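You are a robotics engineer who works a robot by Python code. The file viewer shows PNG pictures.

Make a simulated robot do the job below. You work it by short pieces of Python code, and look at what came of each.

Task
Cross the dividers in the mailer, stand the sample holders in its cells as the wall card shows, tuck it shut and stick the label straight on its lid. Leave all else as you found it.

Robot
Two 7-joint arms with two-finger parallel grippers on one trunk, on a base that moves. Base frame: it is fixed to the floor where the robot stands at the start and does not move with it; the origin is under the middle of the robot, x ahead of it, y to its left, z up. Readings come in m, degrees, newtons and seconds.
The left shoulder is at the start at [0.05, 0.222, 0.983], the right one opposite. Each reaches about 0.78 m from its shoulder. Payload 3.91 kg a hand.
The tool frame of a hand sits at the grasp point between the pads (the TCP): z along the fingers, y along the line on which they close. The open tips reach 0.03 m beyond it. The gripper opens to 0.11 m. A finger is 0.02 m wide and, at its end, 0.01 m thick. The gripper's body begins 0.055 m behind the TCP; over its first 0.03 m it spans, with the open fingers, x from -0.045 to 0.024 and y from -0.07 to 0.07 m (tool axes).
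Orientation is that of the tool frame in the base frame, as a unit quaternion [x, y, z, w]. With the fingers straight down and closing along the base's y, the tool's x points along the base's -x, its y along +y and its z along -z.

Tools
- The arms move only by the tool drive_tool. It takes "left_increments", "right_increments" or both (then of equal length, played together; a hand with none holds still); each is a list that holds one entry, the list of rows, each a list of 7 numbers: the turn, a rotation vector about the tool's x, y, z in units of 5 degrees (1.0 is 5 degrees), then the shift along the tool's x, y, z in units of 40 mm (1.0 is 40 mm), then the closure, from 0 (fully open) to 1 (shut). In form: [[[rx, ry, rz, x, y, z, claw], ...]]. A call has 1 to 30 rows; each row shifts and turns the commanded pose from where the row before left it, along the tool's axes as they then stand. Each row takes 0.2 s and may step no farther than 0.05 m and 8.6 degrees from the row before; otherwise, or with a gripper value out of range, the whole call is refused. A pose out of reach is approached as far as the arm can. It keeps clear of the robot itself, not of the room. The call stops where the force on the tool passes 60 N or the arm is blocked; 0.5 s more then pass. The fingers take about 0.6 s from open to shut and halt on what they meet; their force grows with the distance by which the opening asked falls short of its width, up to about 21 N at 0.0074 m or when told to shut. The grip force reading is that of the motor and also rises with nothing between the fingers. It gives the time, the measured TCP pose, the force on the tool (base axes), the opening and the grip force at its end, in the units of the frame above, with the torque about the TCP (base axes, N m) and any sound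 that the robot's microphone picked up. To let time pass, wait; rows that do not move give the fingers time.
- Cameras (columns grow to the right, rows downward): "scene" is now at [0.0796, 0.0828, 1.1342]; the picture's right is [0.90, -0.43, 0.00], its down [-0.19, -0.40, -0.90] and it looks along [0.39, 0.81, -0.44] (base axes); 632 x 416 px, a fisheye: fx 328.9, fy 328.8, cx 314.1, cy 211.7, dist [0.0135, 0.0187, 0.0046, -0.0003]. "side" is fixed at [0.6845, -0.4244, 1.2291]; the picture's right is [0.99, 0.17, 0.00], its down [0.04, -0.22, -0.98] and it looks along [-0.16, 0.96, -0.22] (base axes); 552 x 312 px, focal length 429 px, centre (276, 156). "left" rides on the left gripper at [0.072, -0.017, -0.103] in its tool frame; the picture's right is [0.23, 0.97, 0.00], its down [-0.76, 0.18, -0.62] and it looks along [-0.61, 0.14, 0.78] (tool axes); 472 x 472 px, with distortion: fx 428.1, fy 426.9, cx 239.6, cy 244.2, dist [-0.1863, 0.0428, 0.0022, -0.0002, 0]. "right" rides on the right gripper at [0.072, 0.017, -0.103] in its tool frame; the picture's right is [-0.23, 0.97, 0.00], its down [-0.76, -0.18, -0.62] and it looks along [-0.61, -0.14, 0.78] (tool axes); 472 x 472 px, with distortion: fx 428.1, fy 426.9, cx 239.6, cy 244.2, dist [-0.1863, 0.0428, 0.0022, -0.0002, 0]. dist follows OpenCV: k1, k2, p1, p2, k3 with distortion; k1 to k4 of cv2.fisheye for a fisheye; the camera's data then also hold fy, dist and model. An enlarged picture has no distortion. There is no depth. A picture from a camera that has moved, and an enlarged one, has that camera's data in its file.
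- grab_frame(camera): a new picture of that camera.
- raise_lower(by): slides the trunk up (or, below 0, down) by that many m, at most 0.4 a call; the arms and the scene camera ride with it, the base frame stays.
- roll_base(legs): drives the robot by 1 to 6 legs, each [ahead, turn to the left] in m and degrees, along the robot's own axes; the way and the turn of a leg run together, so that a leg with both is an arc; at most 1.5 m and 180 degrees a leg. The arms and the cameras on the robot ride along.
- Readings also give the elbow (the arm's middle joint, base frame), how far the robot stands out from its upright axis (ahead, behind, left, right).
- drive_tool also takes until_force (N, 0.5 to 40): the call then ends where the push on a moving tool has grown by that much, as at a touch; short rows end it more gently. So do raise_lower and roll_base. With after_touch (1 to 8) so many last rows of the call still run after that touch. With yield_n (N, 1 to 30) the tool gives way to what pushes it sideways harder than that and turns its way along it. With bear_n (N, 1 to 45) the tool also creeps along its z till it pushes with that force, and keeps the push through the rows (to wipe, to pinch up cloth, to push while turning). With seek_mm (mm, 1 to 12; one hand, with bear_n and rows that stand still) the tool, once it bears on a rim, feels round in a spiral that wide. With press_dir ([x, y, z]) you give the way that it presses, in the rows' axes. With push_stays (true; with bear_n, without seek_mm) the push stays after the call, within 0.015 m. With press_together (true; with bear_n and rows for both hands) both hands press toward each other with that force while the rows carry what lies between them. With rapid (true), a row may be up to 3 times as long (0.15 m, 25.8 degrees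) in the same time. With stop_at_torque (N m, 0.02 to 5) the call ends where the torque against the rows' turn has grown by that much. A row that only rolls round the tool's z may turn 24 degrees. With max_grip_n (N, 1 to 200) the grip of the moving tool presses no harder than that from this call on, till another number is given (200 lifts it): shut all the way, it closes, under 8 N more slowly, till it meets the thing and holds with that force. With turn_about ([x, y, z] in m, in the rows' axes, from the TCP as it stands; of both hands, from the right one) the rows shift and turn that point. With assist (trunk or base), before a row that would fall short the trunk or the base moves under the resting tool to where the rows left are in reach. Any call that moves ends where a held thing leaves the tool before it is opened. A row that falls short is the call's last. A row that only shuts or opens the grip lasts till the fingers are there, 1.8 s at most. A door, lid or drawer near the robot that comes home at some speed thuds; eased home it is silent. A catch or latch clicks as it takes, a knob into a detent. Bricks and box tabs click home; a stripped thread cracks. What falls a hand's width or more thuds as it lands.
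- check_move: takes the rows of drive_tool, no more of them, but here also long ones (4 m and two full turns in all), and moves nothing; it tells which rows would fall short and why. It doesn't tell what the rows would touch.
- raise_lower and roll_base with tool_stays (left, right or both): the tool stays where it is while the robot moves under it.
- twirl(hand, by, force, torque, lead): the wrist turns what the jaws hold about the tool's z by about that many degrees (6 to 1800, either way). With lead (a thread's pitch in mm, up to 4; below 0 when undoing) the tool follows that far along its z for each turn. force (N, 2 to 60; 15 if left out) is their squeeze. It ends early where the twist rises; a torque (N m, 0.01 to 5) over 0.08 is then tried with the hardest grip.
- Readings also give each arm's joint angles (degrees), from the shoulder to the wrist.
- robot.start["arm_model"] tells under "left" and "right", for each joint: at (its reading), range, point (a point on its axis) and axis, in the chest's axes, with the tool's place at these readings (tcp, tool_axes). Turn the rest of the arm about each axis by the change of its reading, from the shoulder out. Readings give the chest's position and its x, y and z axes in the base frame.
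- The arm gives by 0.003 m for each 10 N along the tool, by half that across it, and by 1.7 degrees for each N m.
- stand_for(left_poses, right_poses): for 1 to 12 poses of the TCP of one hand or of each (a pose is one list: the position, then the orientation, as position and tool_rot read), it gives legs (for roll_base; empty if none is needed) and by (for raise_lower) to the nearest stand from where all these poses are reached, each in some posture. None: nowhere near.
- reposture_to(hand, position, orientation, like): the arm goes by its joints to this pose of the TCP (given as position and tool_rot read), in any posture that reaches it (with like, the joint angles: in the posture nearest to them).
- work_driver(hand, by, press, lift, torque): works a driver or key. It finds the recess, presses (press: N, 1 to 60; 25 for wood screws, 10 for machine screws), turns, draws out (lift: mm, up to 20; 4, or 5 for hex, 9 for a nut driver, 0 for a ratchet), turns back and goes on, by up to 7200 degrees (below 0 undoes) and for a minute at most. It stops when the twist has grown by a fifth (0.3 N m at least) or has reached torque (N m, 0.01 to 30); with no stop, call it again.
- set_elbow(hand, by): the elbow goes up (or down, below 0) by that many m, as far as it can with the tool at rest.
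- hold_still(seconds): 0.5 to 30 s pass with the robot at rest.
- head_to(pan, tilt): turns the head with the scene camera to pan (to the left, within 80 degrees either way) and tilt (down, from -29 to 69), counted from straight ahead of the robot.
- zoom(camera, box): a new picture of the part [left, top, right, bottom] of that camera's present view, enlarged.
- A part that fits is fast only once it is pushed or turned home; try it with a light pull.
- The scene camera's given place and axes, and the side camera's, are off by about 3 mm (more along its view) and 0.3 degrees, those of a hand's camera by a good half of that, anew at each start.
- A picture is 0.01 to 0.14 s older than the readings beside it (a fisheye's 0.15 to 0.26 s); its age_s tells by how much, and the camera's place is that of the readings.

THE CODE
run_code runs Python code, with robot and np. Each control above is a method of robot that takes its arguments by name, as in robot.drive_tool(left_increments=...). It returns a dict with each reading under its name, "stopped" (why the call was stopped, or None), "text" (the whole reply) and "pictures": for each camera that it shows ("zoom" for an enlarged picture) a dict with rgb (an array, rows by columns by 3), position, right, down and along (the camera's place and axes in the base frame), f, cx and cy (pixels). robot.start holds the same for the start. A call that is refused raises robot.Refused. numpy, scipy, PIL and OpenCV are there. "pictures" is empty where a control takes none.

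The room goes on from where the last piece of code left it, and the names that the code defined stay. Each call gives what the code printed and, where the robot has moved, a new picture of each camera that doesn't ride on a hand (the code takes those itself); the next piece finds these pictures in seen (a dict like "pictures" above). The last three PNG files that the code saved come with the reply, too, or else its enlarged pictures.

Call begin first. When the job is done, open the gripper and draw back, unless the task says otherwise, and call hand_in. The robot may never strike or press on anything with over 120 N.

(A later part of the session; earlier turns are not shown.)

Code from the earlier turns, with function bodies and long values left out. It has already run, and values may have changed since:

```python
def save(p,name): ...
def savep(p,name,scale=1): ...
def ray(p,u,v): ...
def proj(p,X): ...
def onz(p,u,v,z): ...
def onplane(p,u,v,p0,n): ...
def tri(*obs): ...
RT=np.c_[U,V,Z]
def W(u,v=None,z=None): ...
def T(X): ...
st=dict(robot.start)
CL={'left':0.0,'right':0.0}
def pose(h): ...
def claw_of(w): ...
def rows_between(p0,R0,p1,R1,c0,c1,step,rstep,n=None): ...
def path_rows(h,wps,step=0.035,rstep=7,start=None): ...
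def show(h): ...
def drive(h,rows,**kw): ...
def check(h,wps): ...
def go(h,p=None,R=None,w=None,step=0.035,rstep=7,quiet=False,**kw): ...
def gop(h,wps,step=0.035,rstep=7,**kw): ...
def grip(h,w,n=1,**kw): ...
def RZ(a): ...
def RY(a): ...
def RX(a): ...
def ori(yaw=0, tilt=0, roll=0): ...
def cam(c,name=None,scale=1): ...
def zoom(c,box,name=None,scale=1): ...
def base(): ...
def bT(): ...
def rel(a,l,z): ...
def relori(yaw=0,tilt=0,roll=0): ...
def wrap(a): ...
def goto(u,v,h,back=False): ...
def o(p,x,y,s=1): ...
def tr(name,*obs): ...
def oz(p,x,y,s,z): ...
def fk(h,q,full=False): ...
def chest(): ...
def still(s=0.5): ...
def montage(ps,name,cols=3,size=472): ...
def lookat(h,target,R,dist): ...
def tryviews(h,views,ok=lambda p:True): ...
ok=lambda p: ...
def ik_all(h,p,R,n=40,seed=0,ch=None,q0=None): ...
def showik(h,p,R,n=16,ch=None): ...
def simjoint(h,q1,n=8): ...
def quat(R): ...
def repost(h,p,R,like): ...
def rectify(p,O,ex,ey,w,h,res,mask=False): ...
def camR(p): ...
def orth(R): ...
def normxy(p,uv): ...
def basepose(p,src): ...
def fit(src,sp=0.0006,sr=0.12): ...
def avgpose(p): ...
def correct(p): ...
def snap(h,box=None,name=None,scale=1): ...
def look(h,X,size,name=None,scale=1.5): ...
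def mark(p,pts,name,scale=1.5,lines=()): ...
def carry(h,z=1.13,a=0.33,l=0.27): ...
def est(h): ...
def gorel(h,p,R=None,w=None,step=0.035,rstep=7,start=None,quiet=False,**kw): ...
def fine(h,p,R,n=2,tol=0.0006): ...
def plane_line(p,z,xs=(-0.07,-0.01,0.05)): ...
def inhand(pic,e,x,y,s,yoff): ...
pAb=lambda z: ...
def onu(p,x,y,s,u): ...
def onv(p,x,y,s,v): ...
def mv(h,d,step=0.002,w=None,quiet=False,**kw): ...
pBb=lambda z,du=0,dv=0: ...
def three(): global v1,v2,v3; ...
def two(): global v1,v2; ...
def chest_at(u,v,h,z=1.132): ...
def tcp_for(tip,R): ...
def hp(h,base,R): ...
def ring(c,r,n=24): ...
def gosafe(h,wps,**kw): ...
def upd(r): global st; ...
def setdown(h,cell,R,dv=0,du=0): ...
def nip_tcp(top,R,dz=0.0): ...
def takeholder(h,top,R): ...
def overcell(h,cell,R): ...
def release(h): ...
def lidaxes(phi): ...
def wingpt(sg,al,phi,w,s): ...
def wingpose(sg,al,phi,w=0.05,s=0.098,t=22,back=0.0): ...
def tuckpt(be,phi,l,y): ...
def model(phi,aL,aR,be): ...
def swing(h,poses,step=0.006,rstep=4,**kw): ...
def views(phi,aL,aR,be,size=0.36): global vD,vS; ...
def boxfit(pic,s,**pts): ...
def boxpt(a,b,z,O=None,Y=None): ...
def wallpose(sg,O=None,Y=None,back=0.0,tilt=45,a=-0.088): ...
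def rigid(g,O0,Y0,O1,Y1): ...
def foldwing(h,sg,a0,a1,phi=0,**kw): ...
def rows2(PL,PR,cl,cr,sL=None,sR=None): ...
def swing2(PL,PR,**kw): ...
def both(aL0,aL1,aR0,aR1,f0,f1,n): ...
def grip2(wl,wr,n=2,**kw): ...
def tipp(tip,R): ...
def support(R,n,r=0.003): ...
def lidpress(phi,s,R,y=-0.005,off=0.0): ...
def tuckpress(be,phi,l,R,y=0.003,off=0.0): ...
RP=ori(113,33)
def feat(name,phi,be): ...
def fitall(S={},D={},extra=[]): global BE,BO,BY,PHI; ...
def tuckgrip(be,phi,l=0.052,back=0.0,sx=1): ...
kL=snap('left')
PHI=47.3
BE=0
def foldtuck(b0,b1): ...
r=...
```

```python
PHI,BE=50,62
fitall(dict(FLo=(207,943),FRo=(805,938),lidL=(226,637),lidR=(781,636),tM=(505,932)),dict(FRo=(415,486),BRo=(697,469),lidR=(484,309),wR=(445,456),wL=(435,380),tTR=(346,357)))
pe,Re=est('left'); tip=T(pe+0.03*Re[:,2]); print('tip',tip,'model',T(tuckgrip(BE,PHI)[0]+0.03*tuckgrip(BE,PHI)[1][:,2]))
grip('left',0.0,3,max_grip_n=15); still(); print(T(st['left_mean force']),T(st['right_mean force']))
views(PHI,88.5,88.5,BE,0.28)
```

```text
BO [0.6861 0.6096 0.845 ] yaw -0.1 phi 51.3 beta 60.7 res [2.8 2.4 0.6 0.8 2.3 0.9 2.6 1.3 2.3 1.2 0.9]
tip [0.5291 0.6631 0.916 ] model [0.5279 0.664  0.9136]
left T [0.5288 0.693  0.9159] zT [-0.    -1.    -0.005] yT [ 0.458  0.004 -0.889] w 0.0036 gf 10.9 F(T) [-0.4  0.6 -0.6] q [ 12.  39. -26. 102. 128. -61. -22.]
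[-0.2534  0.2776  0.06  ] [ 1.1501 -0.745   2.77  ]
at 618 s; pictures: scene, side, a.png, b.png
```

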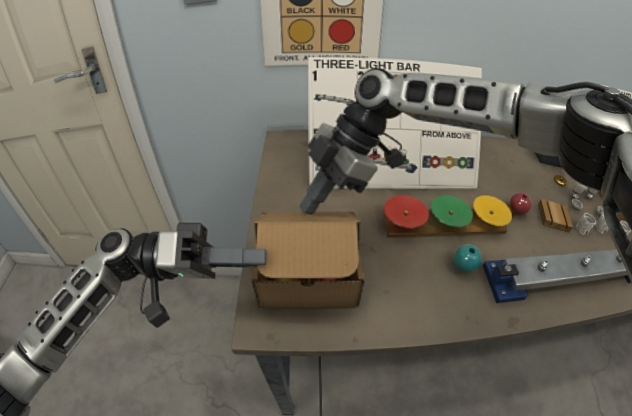

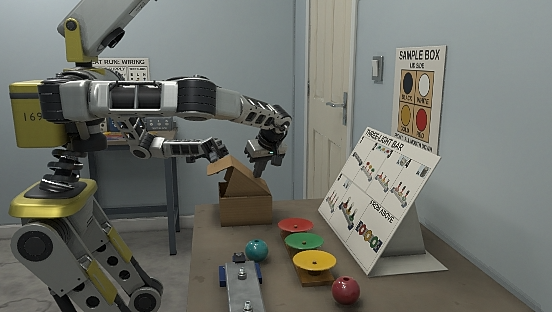

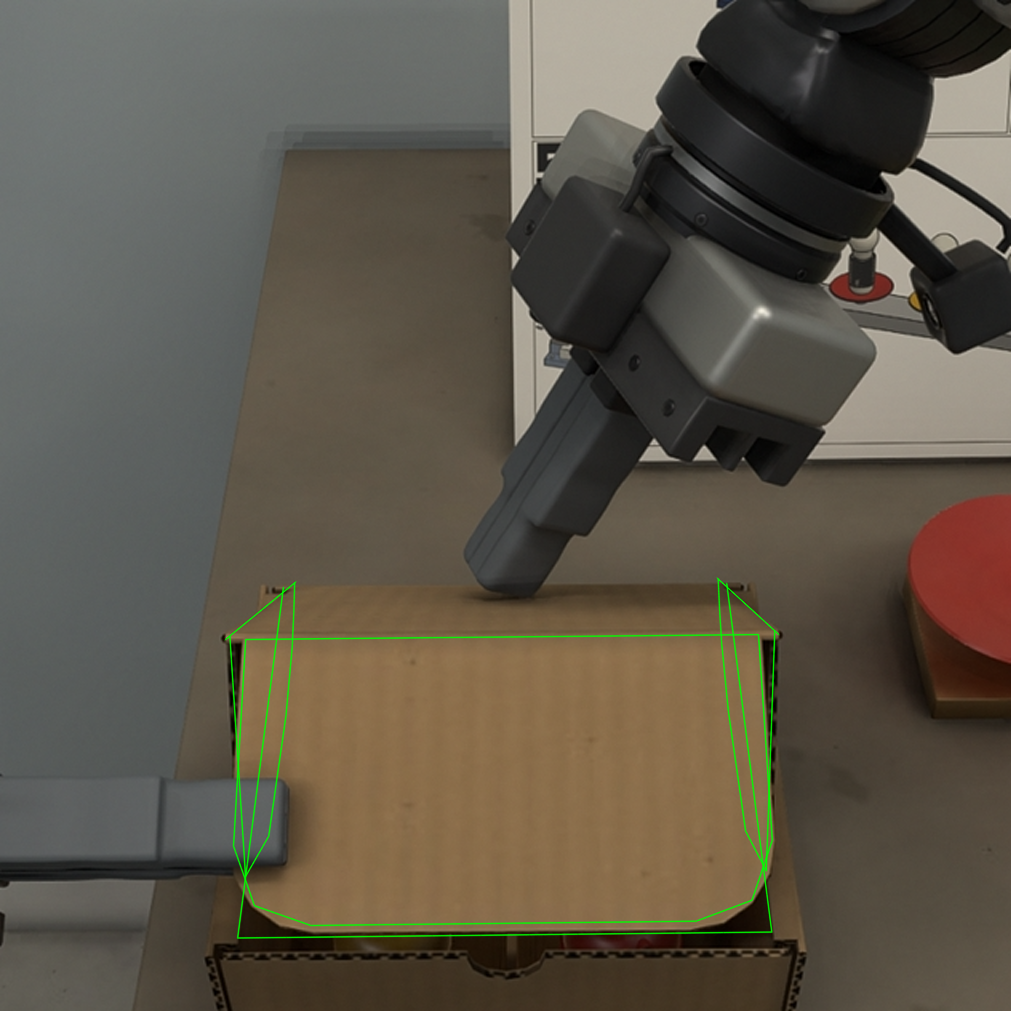

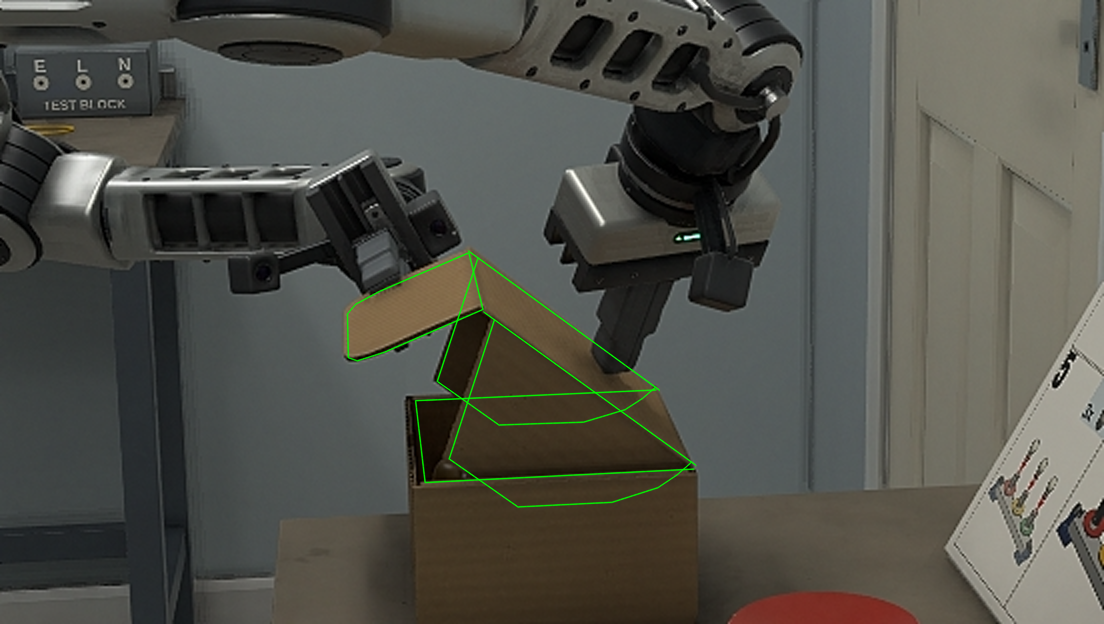

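```python
BO=np.array([0.684,0.6097,0.845]); BY=0; PHI=50.5
CR=tuckpt(0,PHI,0,0); g=est('left')
def aboutcrease(g,d):
    Ry=RT@RY(-d)@RT.T; return W(CR)+Ry@(g[0]-W(CR)),Ry@g[1]
print(T(aboutcrease(g,35)[0]))
r=swing('left',[aboutcrease(g,d) for d in np.linspace(0,35,11)[1:]],until_force=7); print('   right F',T(st['right_mean force']).round(2))
views(PHI,88.5,88.5,97,0.28)
```

```text
[0.5475 0.6933 0.8929]
left T [0.5485 0.6937 0.8927] zT [ 0.004 -1.    -0.002] yT [ 0.884  0.004 -0.467] w 0.0027 gf 11.3 F(T) [ 0.2 -0.4 -1. ] q [ 12.  31. -21.  94. 122. -69. -58.]
   F [ 0.69 -0.3   0.06] Tq [0.015 0.196 0.03 ]
   right F [0.14 0.34 3.52]
at 621 s; pictures: scene, side, a.png, b.png
```

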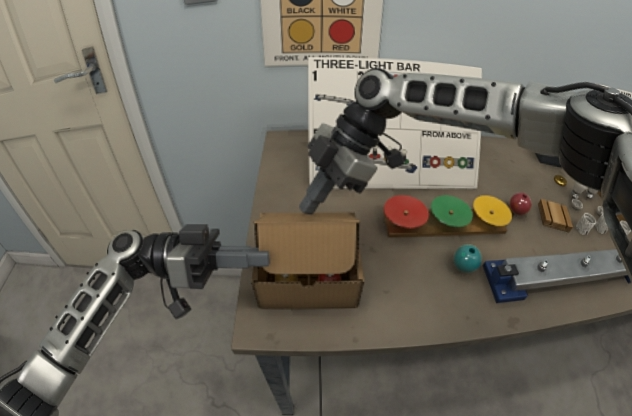

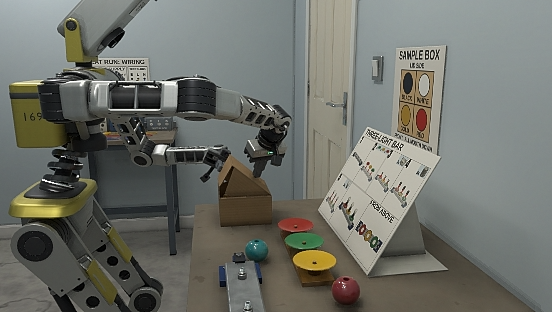

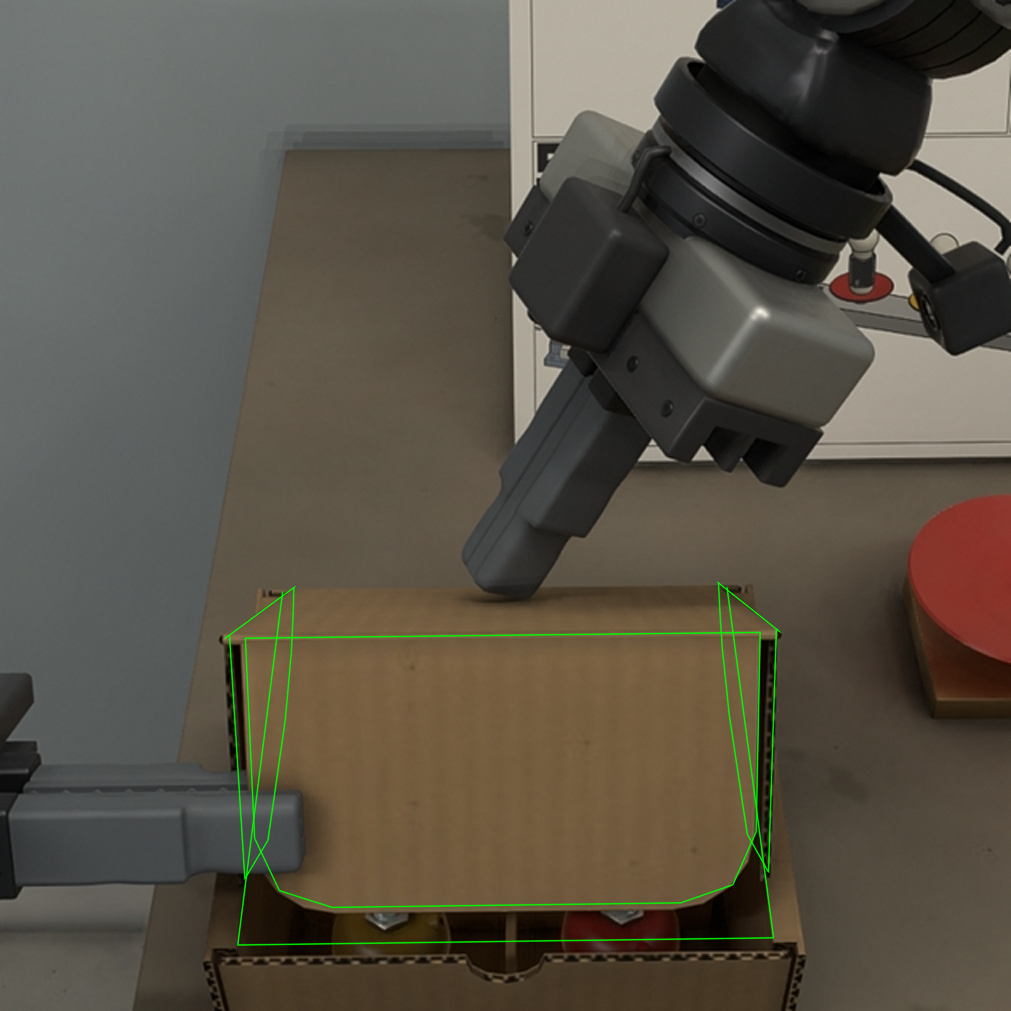

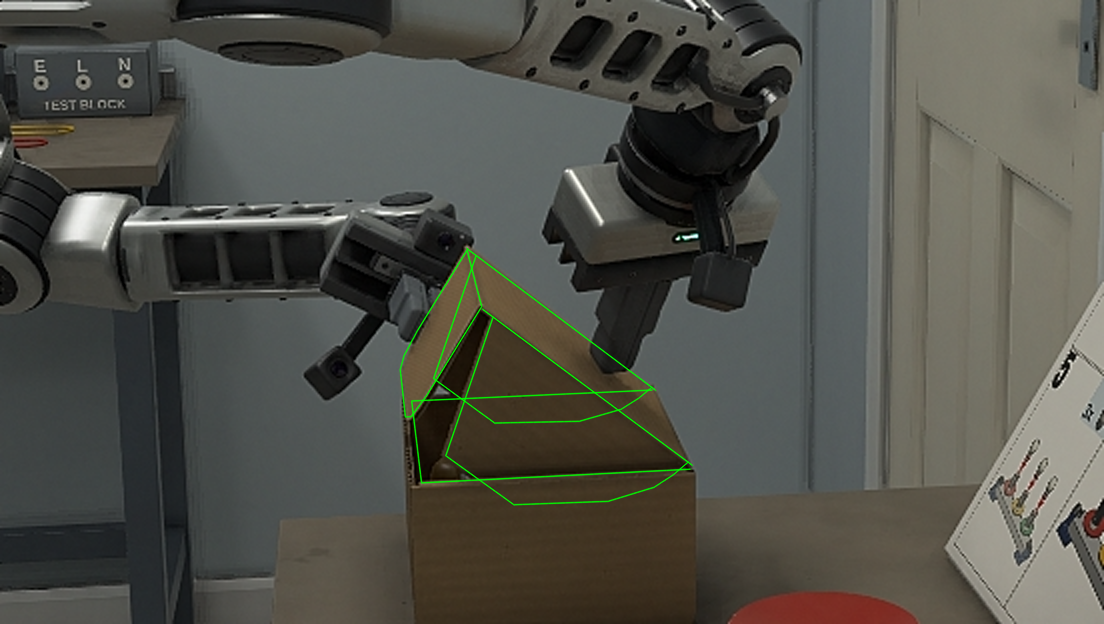

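```python
g=est('left')
r=swing('left',[aboutcrease(g,d) for d in np.linspace(0,-28,9)[1:]],until_force=7); print('   right F',T(st['right_mean force']).round(2))
grip('left',0.009,3); grip('left',0.03,3,max_grip_n=200); still(1)
mv('left',(0,0.04,0),step=0.008); still(1)
kL=snap('left'); mark(kL,[],'c.png',2,model(PHI,88.5,88.5,64))
views(PHI,88.5,88.5,64,0.28)
```

```text
left T [0.5324 0.6927 0.91  ] zT [ 0.005 -1.    -0.008] yT [ 0.562  0.01  -0.827] w 0.0023 gf 12.0 F(T) [ 0.8 -0.3  0. ] q [ 11.  37. -25. 101. 126. -62. -29.]
   F [ 0.5  -0.61  0.19] Tq [0.011 0.123 0.06 ]
   right F [0.27 0.33 3.08]
left T [0.5323 0.6927 0.9102] zT [-0.002 -1.    -0.007] yT [ 0.565  0.004 -0.825] w 0.0088 gf 0.5 F(T) [-0.8  0.9  0.6] q [ 11.  37. -25. 101. 126. -63. -29.]
left T [0.5322 0.6931 0.9111] zT [ 0.006 -1.    -0.005] yT [ 0.565  0.008 -0.825] w 0.0297 gf 0.0 F(T) [-0.1 -0.5 -0.4] q [ 11.  38. -25. 101. 126. -62. -29.]
left T [0.534  0.7336 0.9083] zT [ 0.006 -1.    -0.005] yT [ 0.565  0.008 -0.825] w 0.0297 gf 0.1 F(T) [-0.4 -0.2  0.1] q [  9.  41. -21.  99. 130. -67. -32.]
at 629 s; pictures: scene, side, c.png, a.png, b.png
```

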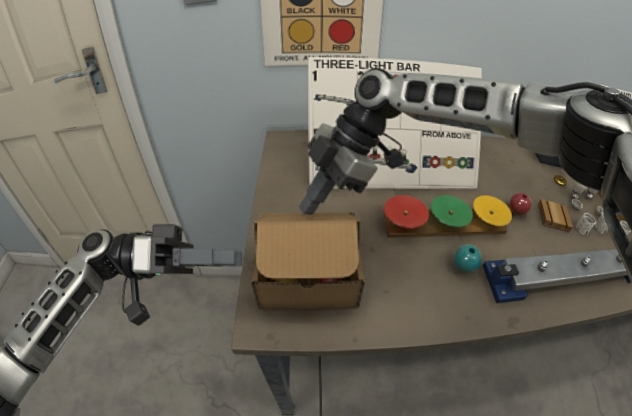

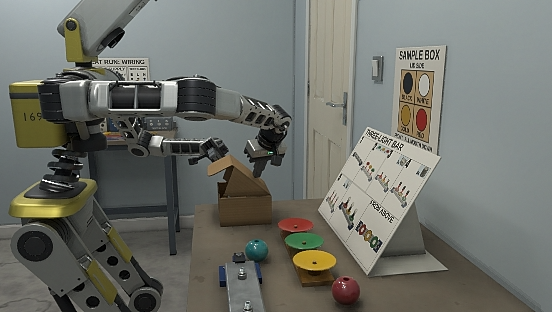

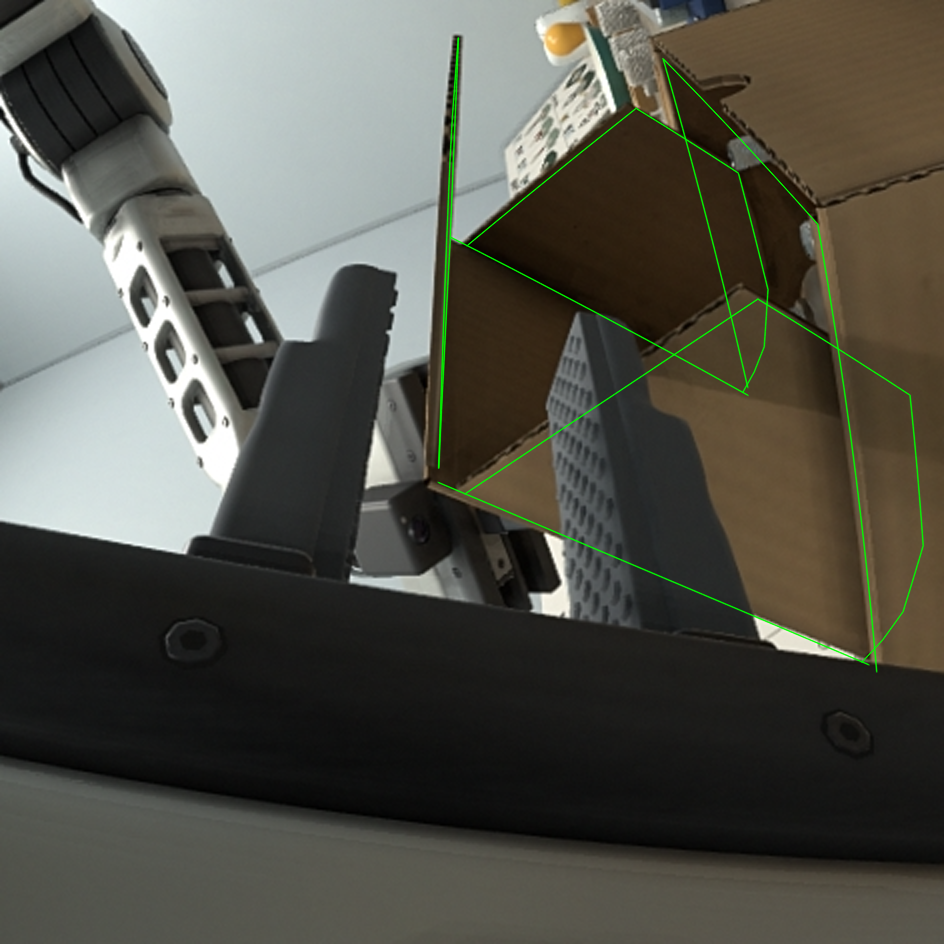

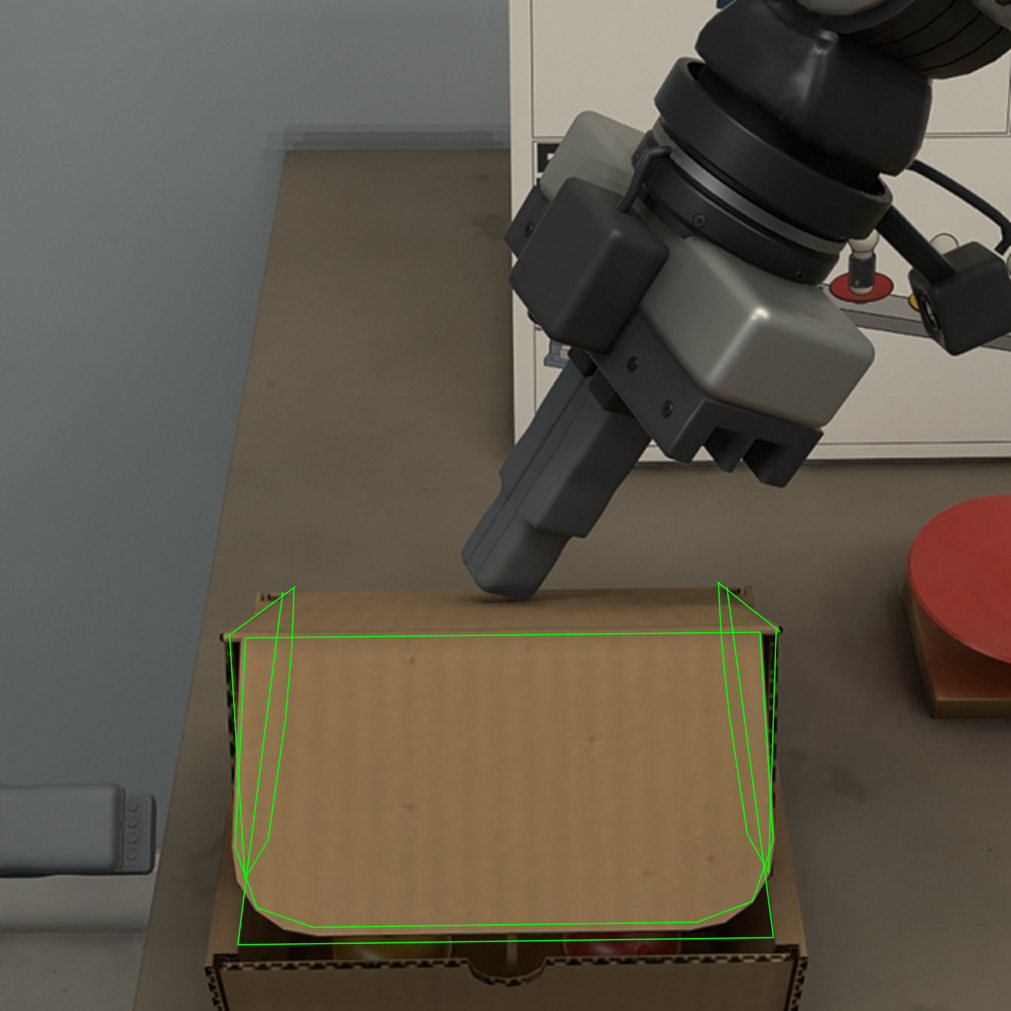

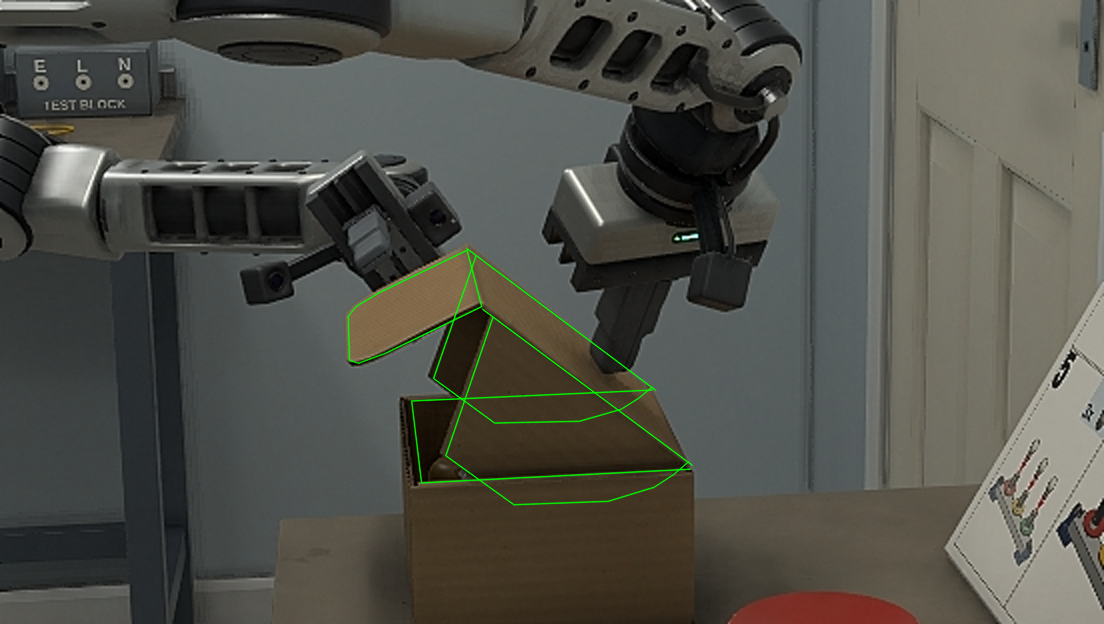

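```python
print('free torque',T(st['left_torque']))
BO=np.array([0.682,0.6100,0.845]); BY=0.6; PHI=49.5; BE=64.5
def tent(be,phi,l=0.045,s=0.106,up=0.0,extra=0.0,y=0.0):
    es,en,ev=lidaxes(phi); b=np.radians(be); n=np.sin(b)*es-np.cos(b)*en
    A=tuckpt(be,phi,l,y)+0.0012*n; B=BO+s*es+y*ev-0.0012*en
    w=np.linalg.norm(B-A); yy=(B-A)/w; x=ev; z=np.cross(x,yy)
    R=RT@np.c_[x,yy,z]; p,_=tipp((A+B)/2-up*z,R)
    return p,R,claw_of(w+extra)
for be,ph in[(64.5,49.5),(90,51),(108,52),(108,66)]:
    p,R,c=tent(be,ph); print(be,ph,T(p),T(R[:,2]),0.11*(1-c))
way=[(*tipp((0.53,0.78,0.95),RT@RY(20)@RT.T@ori(-90,75)),claw_of(0.07)),tipp((0.55,0.72,1.0),ori(-90,30)),tent(BE,PHI,up=0.06),tent(BE,PHI,up=0.008)]
print(check('left',way+[tent(90,51),tent(108,52),tent(108,66)]))
gosafe('left',way[:3],step=0.02,rstep=6)
gorel('left',*way[3][:2],step=0.01,until_force=2); fine('left',*way[3][:2],1,0.001)
kL=snap('left'); mark(kL,[],'c.png',2,model(PHI,88.5,88.5,BE))
views(PHI,88.5,88.5,BE,0.28)
```

```text
free torque [ 0.0029 -0.0222 -0.02  ]
64.5 49.5 [0.5697 0.6088 0.947 ] [-0.0667 -0.0007 -0.9978] 0.06914511159570498
90 51 [0.5651 0.6088 0.9353] [ 0.2236  0.0023 -0.9747] 0.05869310010554899
108 52 [0.5639 0.6088 0.9277] [ 0.4286  0.0045 -0.9035] 0.04962831135341375
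108 66 [0.5474 0.6086 0.8967] [ 0.6345  0.0066 -0.7729] 0.04962831135341387
every row is in reach
left T [0.5721 0.6098 1.0085] zT [-0.066 -0.003 -0.998] yT [ 0.998  0.008 -0.066] w 0.0696 gf 0.1 F(T) [1.  0.2 0.2] q [  90.   14.  -78.   89.   93. -102.  -13.]
left T [0.5711 0.6067 0.9563] zT [-0.065 -0.005 -0.998] yT [ 0.998  0.008 -0.065] w 0.0696 gf 0.2 F(T) [ 0.5  0.9 -0.3] q [ 84.  14. -82.  91.  88. -98. -13.]
fine err mm [ 1.5 -0.3  1.3] deg [-0.21  0.1  -0.01]
at 638 s; pictures: scene, side, c.png, a.png, b.png
```

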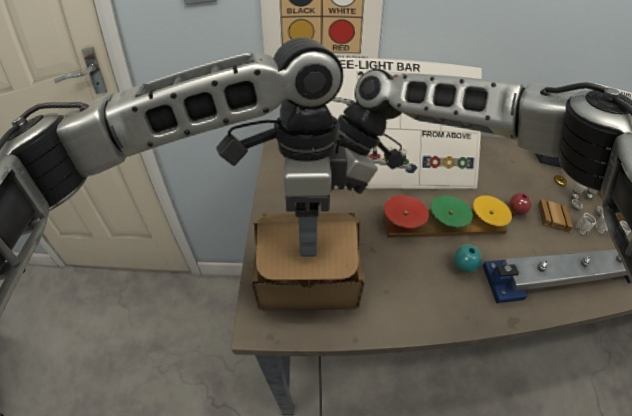

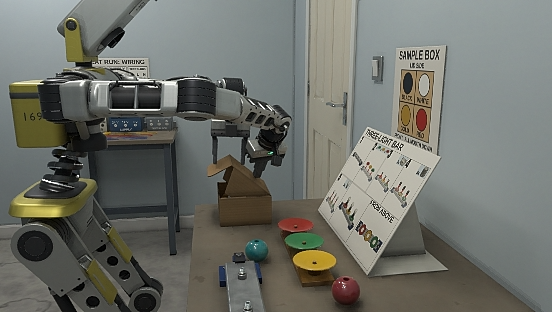

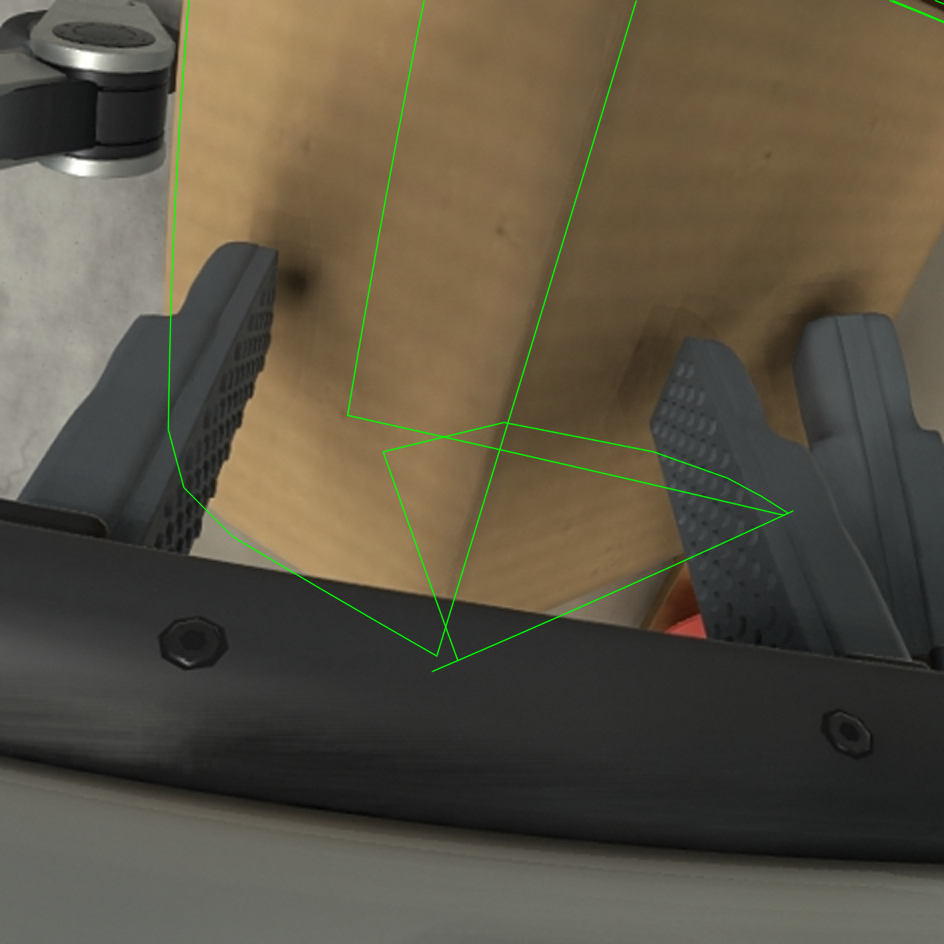

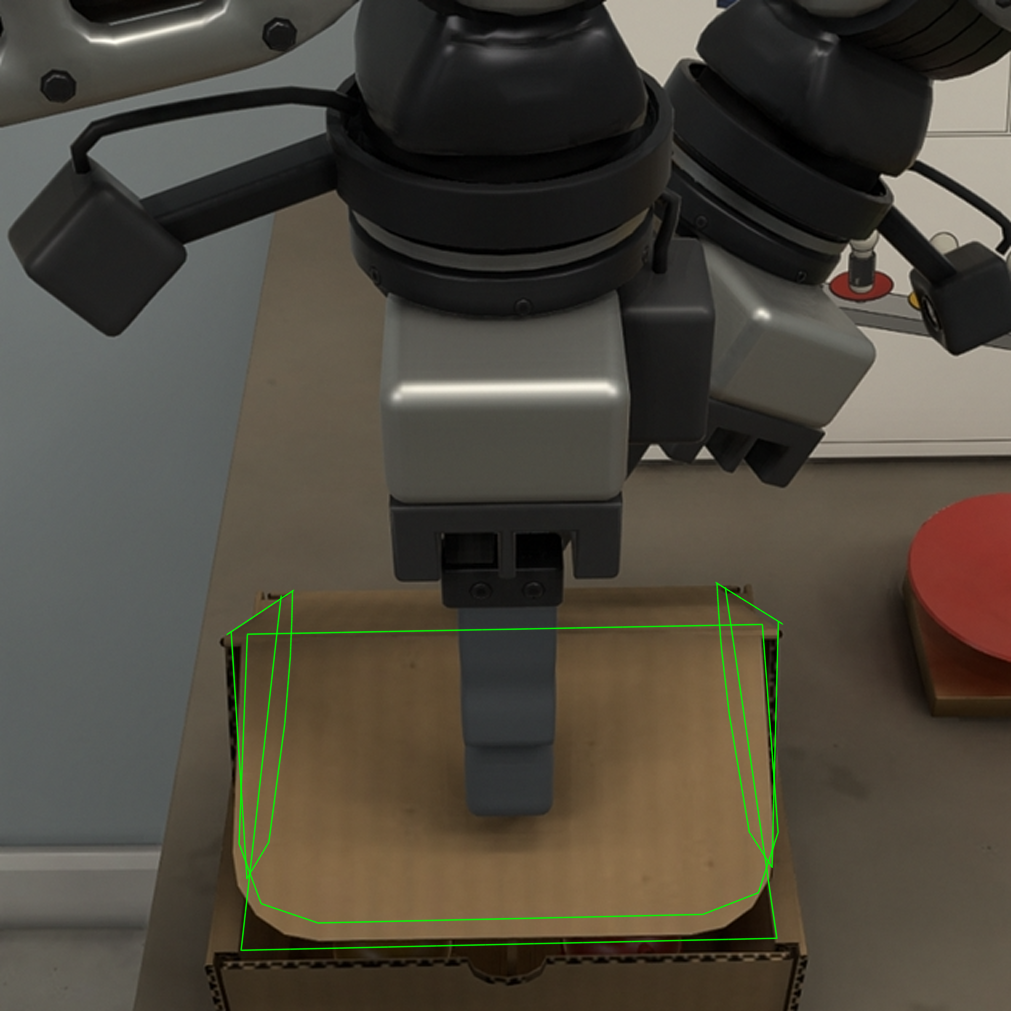

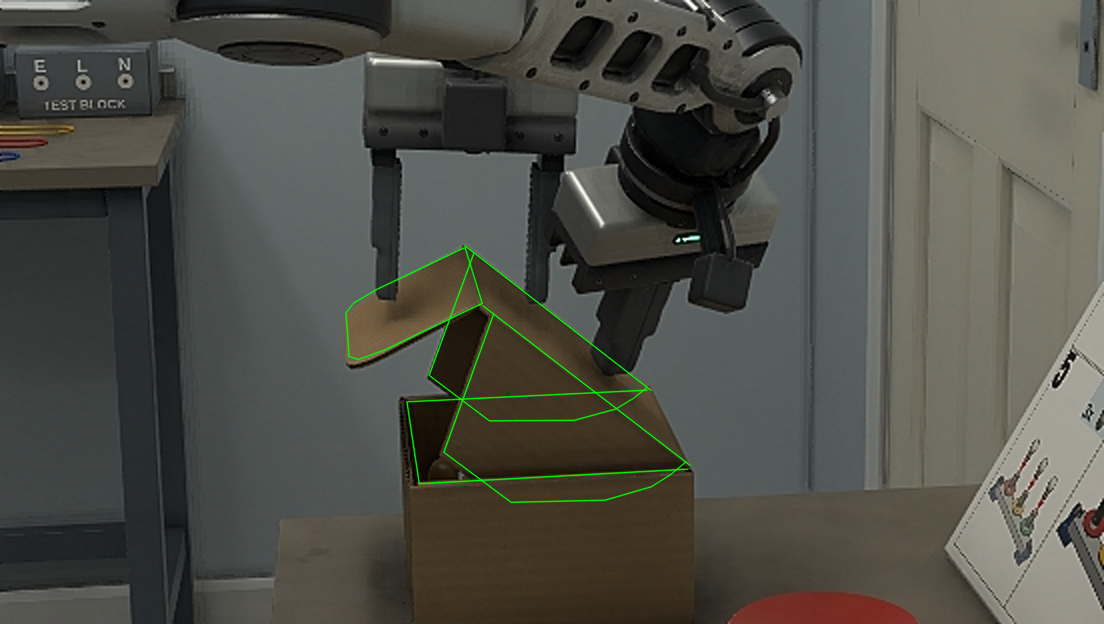

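```python
BO=np.array([0.6822,0.6103,0.845]); BY=0.2; PHI=50.5; BE=64.5
p,R,c=tent(66,51); gorel('left',p,R,step=0.003,until_force=5); still(); print(T(st['left_mean force']),T(st['right_mean force']))
mv('right',(0.008,0,0.004),step=0.003); still(); print(T(st['left_mean force']),T(st['right_mean force']))
def backstop(gap,z=0.826):
    return tipp(boxpt(0.0015+gap,0.0,z)-support(RP,(1,0,0)),RP)
gosafe('right',[backstop(0.018,0.87),backstop(0.012)],step=0.01)
gorel('right',*backstop(0.003),step=0.003); still()
views(51,88.5,88.5,66,0.28)
look('side',(0.68,0.6,0.85),0.15,'c.png',1.5)
```

```text
left T [0.5663 0.6117 0.9441] zT [-0.028  0.002 -1.   ] yT [ 1.     0.004 -0.028] w 0.0697 gf 0.2 F(T) [ 0.4 -0.8  1.2] q [ 83.  15. -83.  94.  85. -96. -11.]
[-0.0969 -1.1723  1.63  ] [ 0.0933 -0.159  -0.06  ]
right T [0.6626 0.5977 0.9111] zT [-0.207  0.498 -0.842] yT [-0.922 -0.387 -0.003] w 0.0 gf 16.0 F(T) [-0.2 -0.6 -0.1] q [  92.   16. -108.   62.  133.  -66.  -80.]
[ 0.0454 -0.8511  1.45  ] [-0.388   0.1019 -0.04  ]
right T [0.7138 0.5942 0.8456] zT [-0.211  0.498 -0.841] yT [-0.92  -0.393 -0.002] w 0.0 gf 16.4 F(T) [-0.6 -0.1 -0.3] q [  79.   -2. -103.   20.  131.  -78.  -99.]
right T [0.7039 0.5954 0.8444] zT [-0.211  0.498 -0.841] yT [-0.92  -0.393 -0.002] w 0.0 gf 16.2 F(T) [-0.4 -0.4 -0.1] q [  80.    3. -103.   32.  130.  -74.  -95.]
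at 646 s; pictures: scene, side, a.png, b.png, c.png
```

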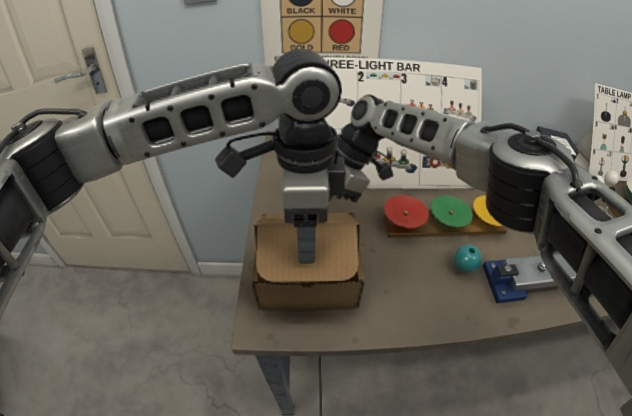

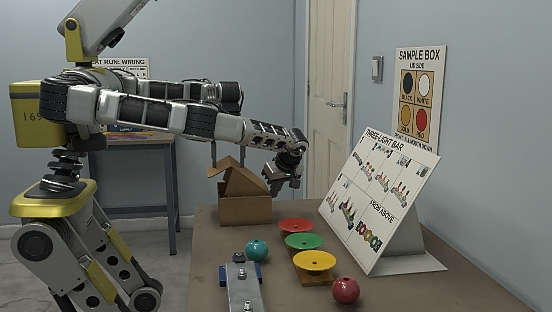

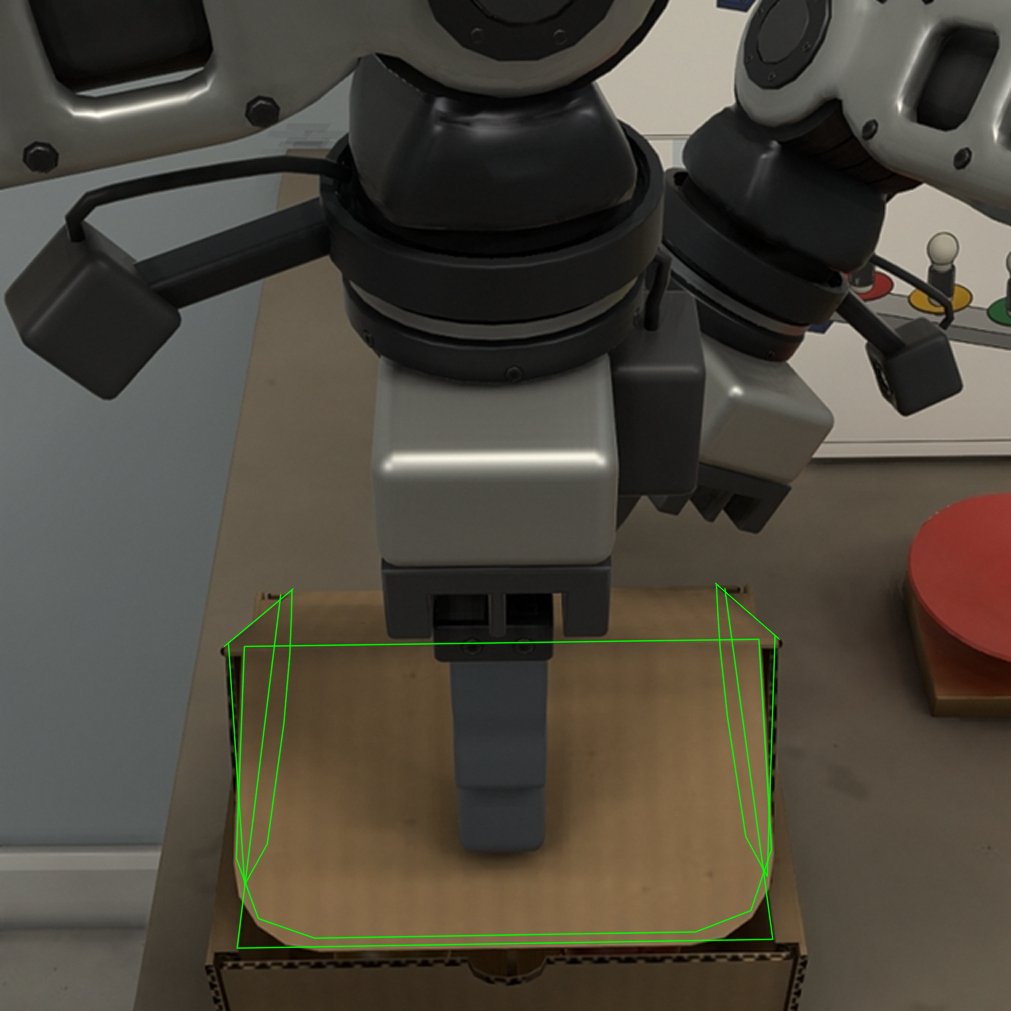

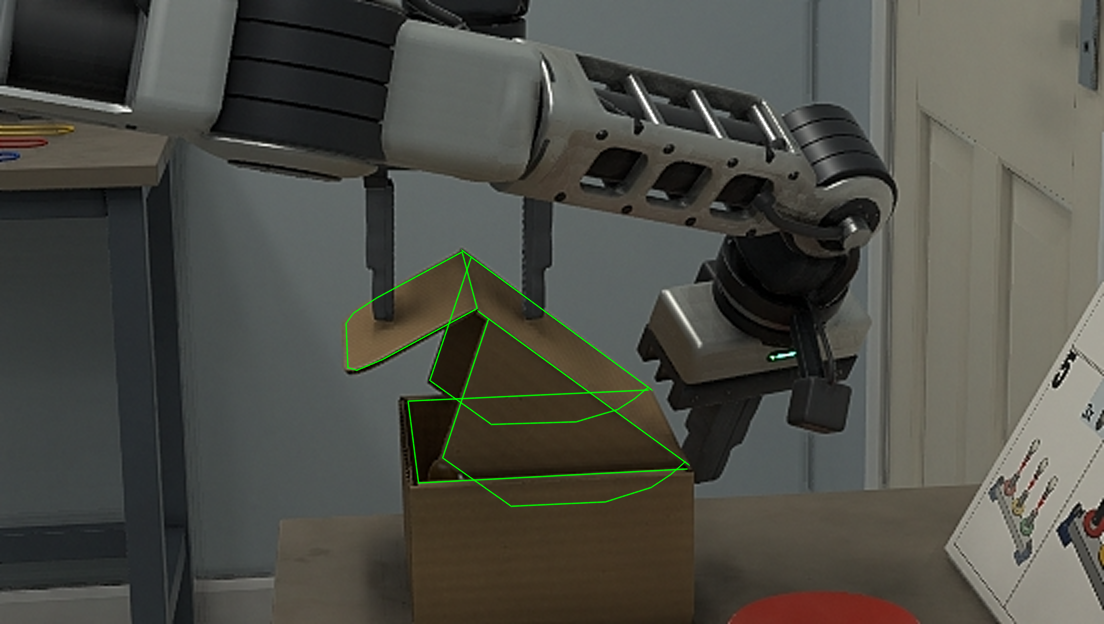

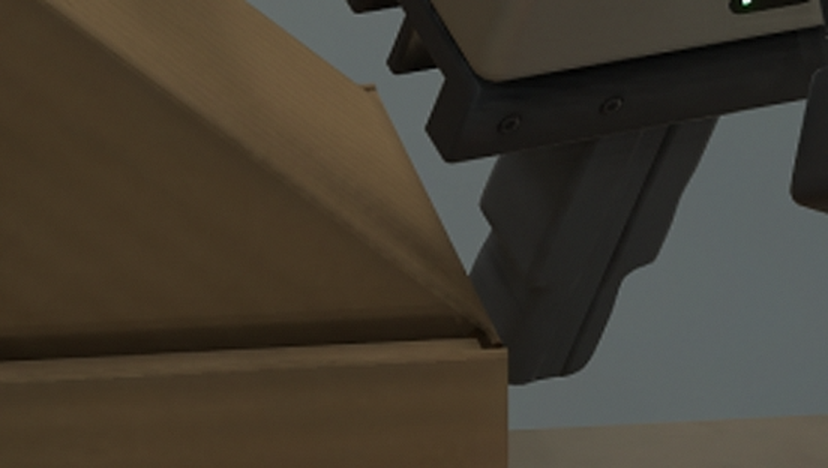

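```python
mv('right',(-0.0022,0,0),step=0.002); still(); print(T(st['right_mean force']))
from scipy.optimize import brentq
def be_for(w): return brentq(lambda b:0.11*(1-tent(b,51)[2])-w,50,130)
W0=0.11*(1-CL['left']); print(W0)
def tentstep(be,phi,**kw):
    p,R,c=tent(be,phi,**kw)
    rows=rows_between(*est('left'),p,R,c,c,0.05,8)
    r=drive('left',rows+[[0,0,0,0,0,0,c]]); still()
    print('be %.1f phi %.1f'%(be,phi),'w',st['left_grip_width'],'gf',st['left_finger_force'],'FL',T(st['left_mean force']).round(1),'FR',T(st['right_mean force']).round(1))
    if r['stopped'] or np.linalg.norm(st['left_mean force'])>9: raise RuntimeError('stop')
for k_ in range(1,5):
    BE=be_for(W0-0.0032*k_); tentstep(BE,51.5)
views(51.5,88.5,88.5,BE,0.28)
```

```text
right T [0.7025 0.5941 0.8432] zT [-0.218  0.503 -0.836] yT [-0.919 -0.395  0.002] w 0.0 gf 16.4 F(T) [ 0.2 -0.2  0.2] q [  80.    3. -107.   31.  135.  -73.  -96.]
[-0.2536 -0.0607  0.    ]
0.06914511159570498
be 73.2 phi 51.5 w 0.066 gf 0.2 FL [-0.5  0.3  0.5] FR [ 0.2  0.1 -0.1]
be 81.0 phi 51.5 w 0.063 gf 0.2 FL [-0.7 -0.3  0.7] FR [-0.1 -0.3  0.2]
be 88.2 phi 51.5 w 0.0598 gf 0.3 FL [-1.5  0.5  1.2] FR [ 0.7 -0.2 -0.1]
be 94.9 phi 51.5 w 0.0565 gf 0.1 FL [-1.2  0.4  1.5] FR [ 1.3 -0.8 -0.5]
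at 651 s; pictures: scene, side, a.png, b.png
```

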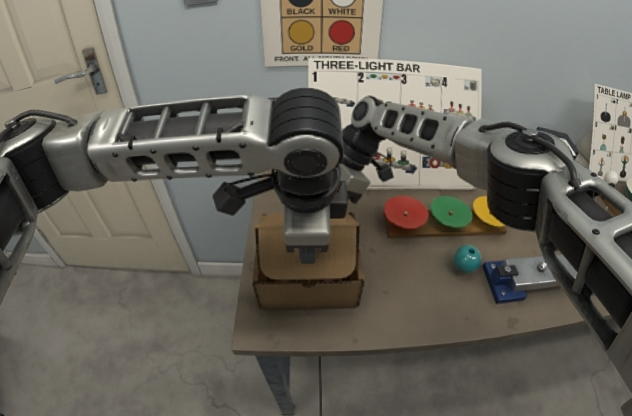

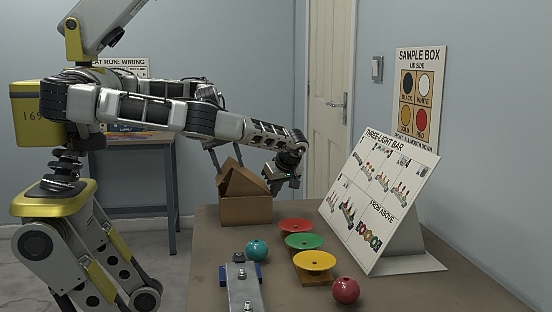

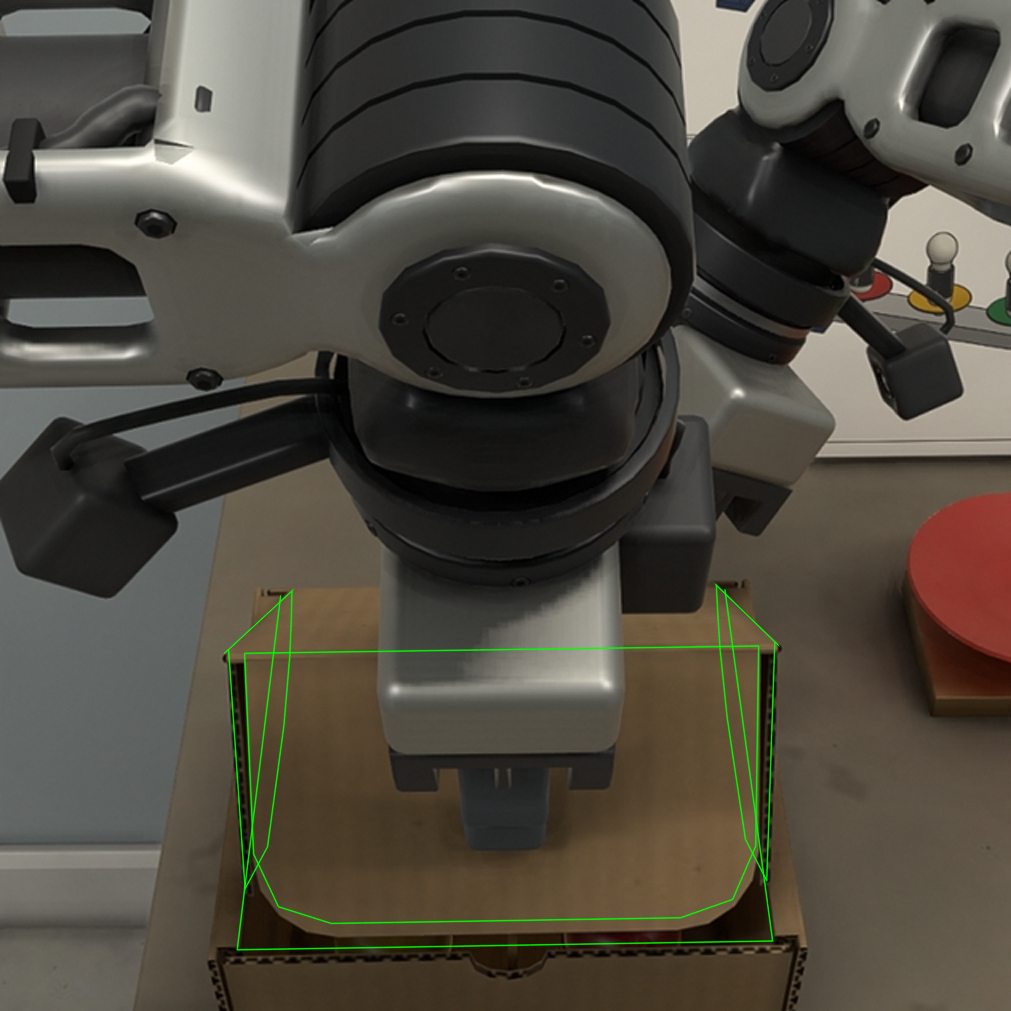

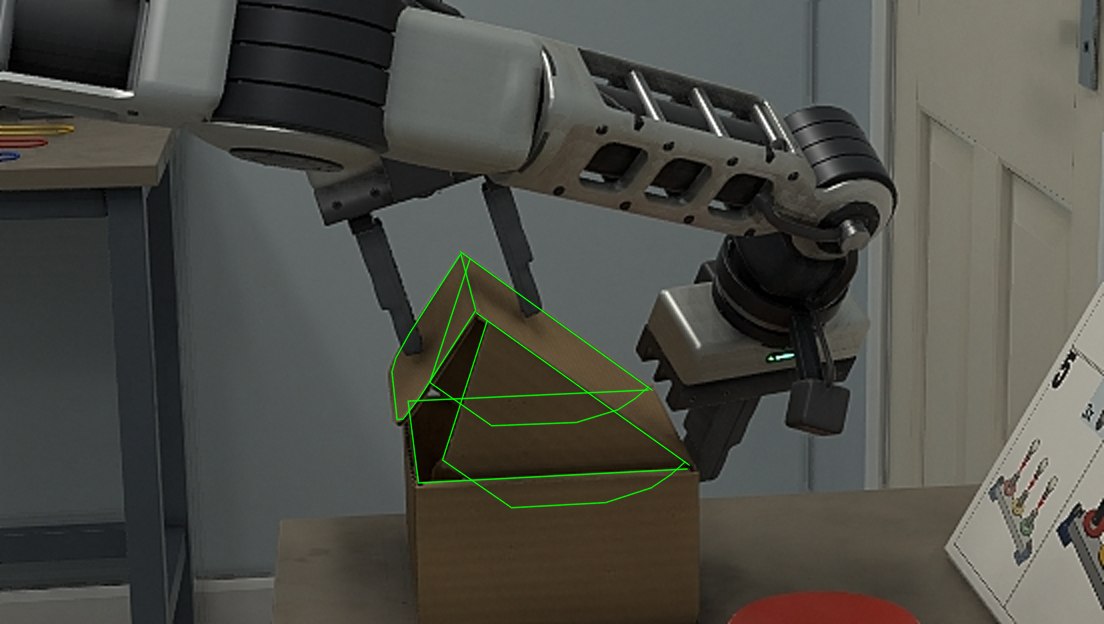

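```python
print(BO,BY,PHI,BE,W0)
show('left');show('right')
views(52,90,90,94.9,0.3) if False else None
```

```text
[0.6822 0.6103 0.845 ] 0.2 50.5 94.91071363704879 0.06914511159570498
left T [0.5648 0.6093 0.9339] zT [ 0.285  0.006 -0.959] yT [0.959 0.001 0.285] w 0.0565 gf 0.1 F(T) [-1.3  0.3  1.1] q [ 85.  18. -89. 107.  68. -91.   0.]
right T [0.7022 0.5936 0.8459] zT [-0.215  0.505 -0.836] yT [-0.921 -0.39   0.001] w 0.0 gf 16.6 F(T) [ 1.3 -0.1 -0.3] q [  80.    3. -107.   31.  135.  -73.  -96.]
at 651 s; pictures: none, as the robot has not moved
```

```python
BO=np.array([0.6835,0.6103,0.845])
for k in (5,6):
    BE=be_for(W0-0.0032*k); tentstep(BE,51.5)
views(51.5,90,90,BE)
```

```text
be 101.3 phi 51.5 w 0.0538 gf 0.5 FL [-1.9 -0.1  1.7] FR [ 1.6 -0.3 -0.4]
be 107.4 phi 51.5 w 0.05 gf 1.0 FL [-2.4  0.4  1.4] FR [ 1.7 -0.5 -0.6]
at 654 s; pictures: scene, side, a.png, b.png
```

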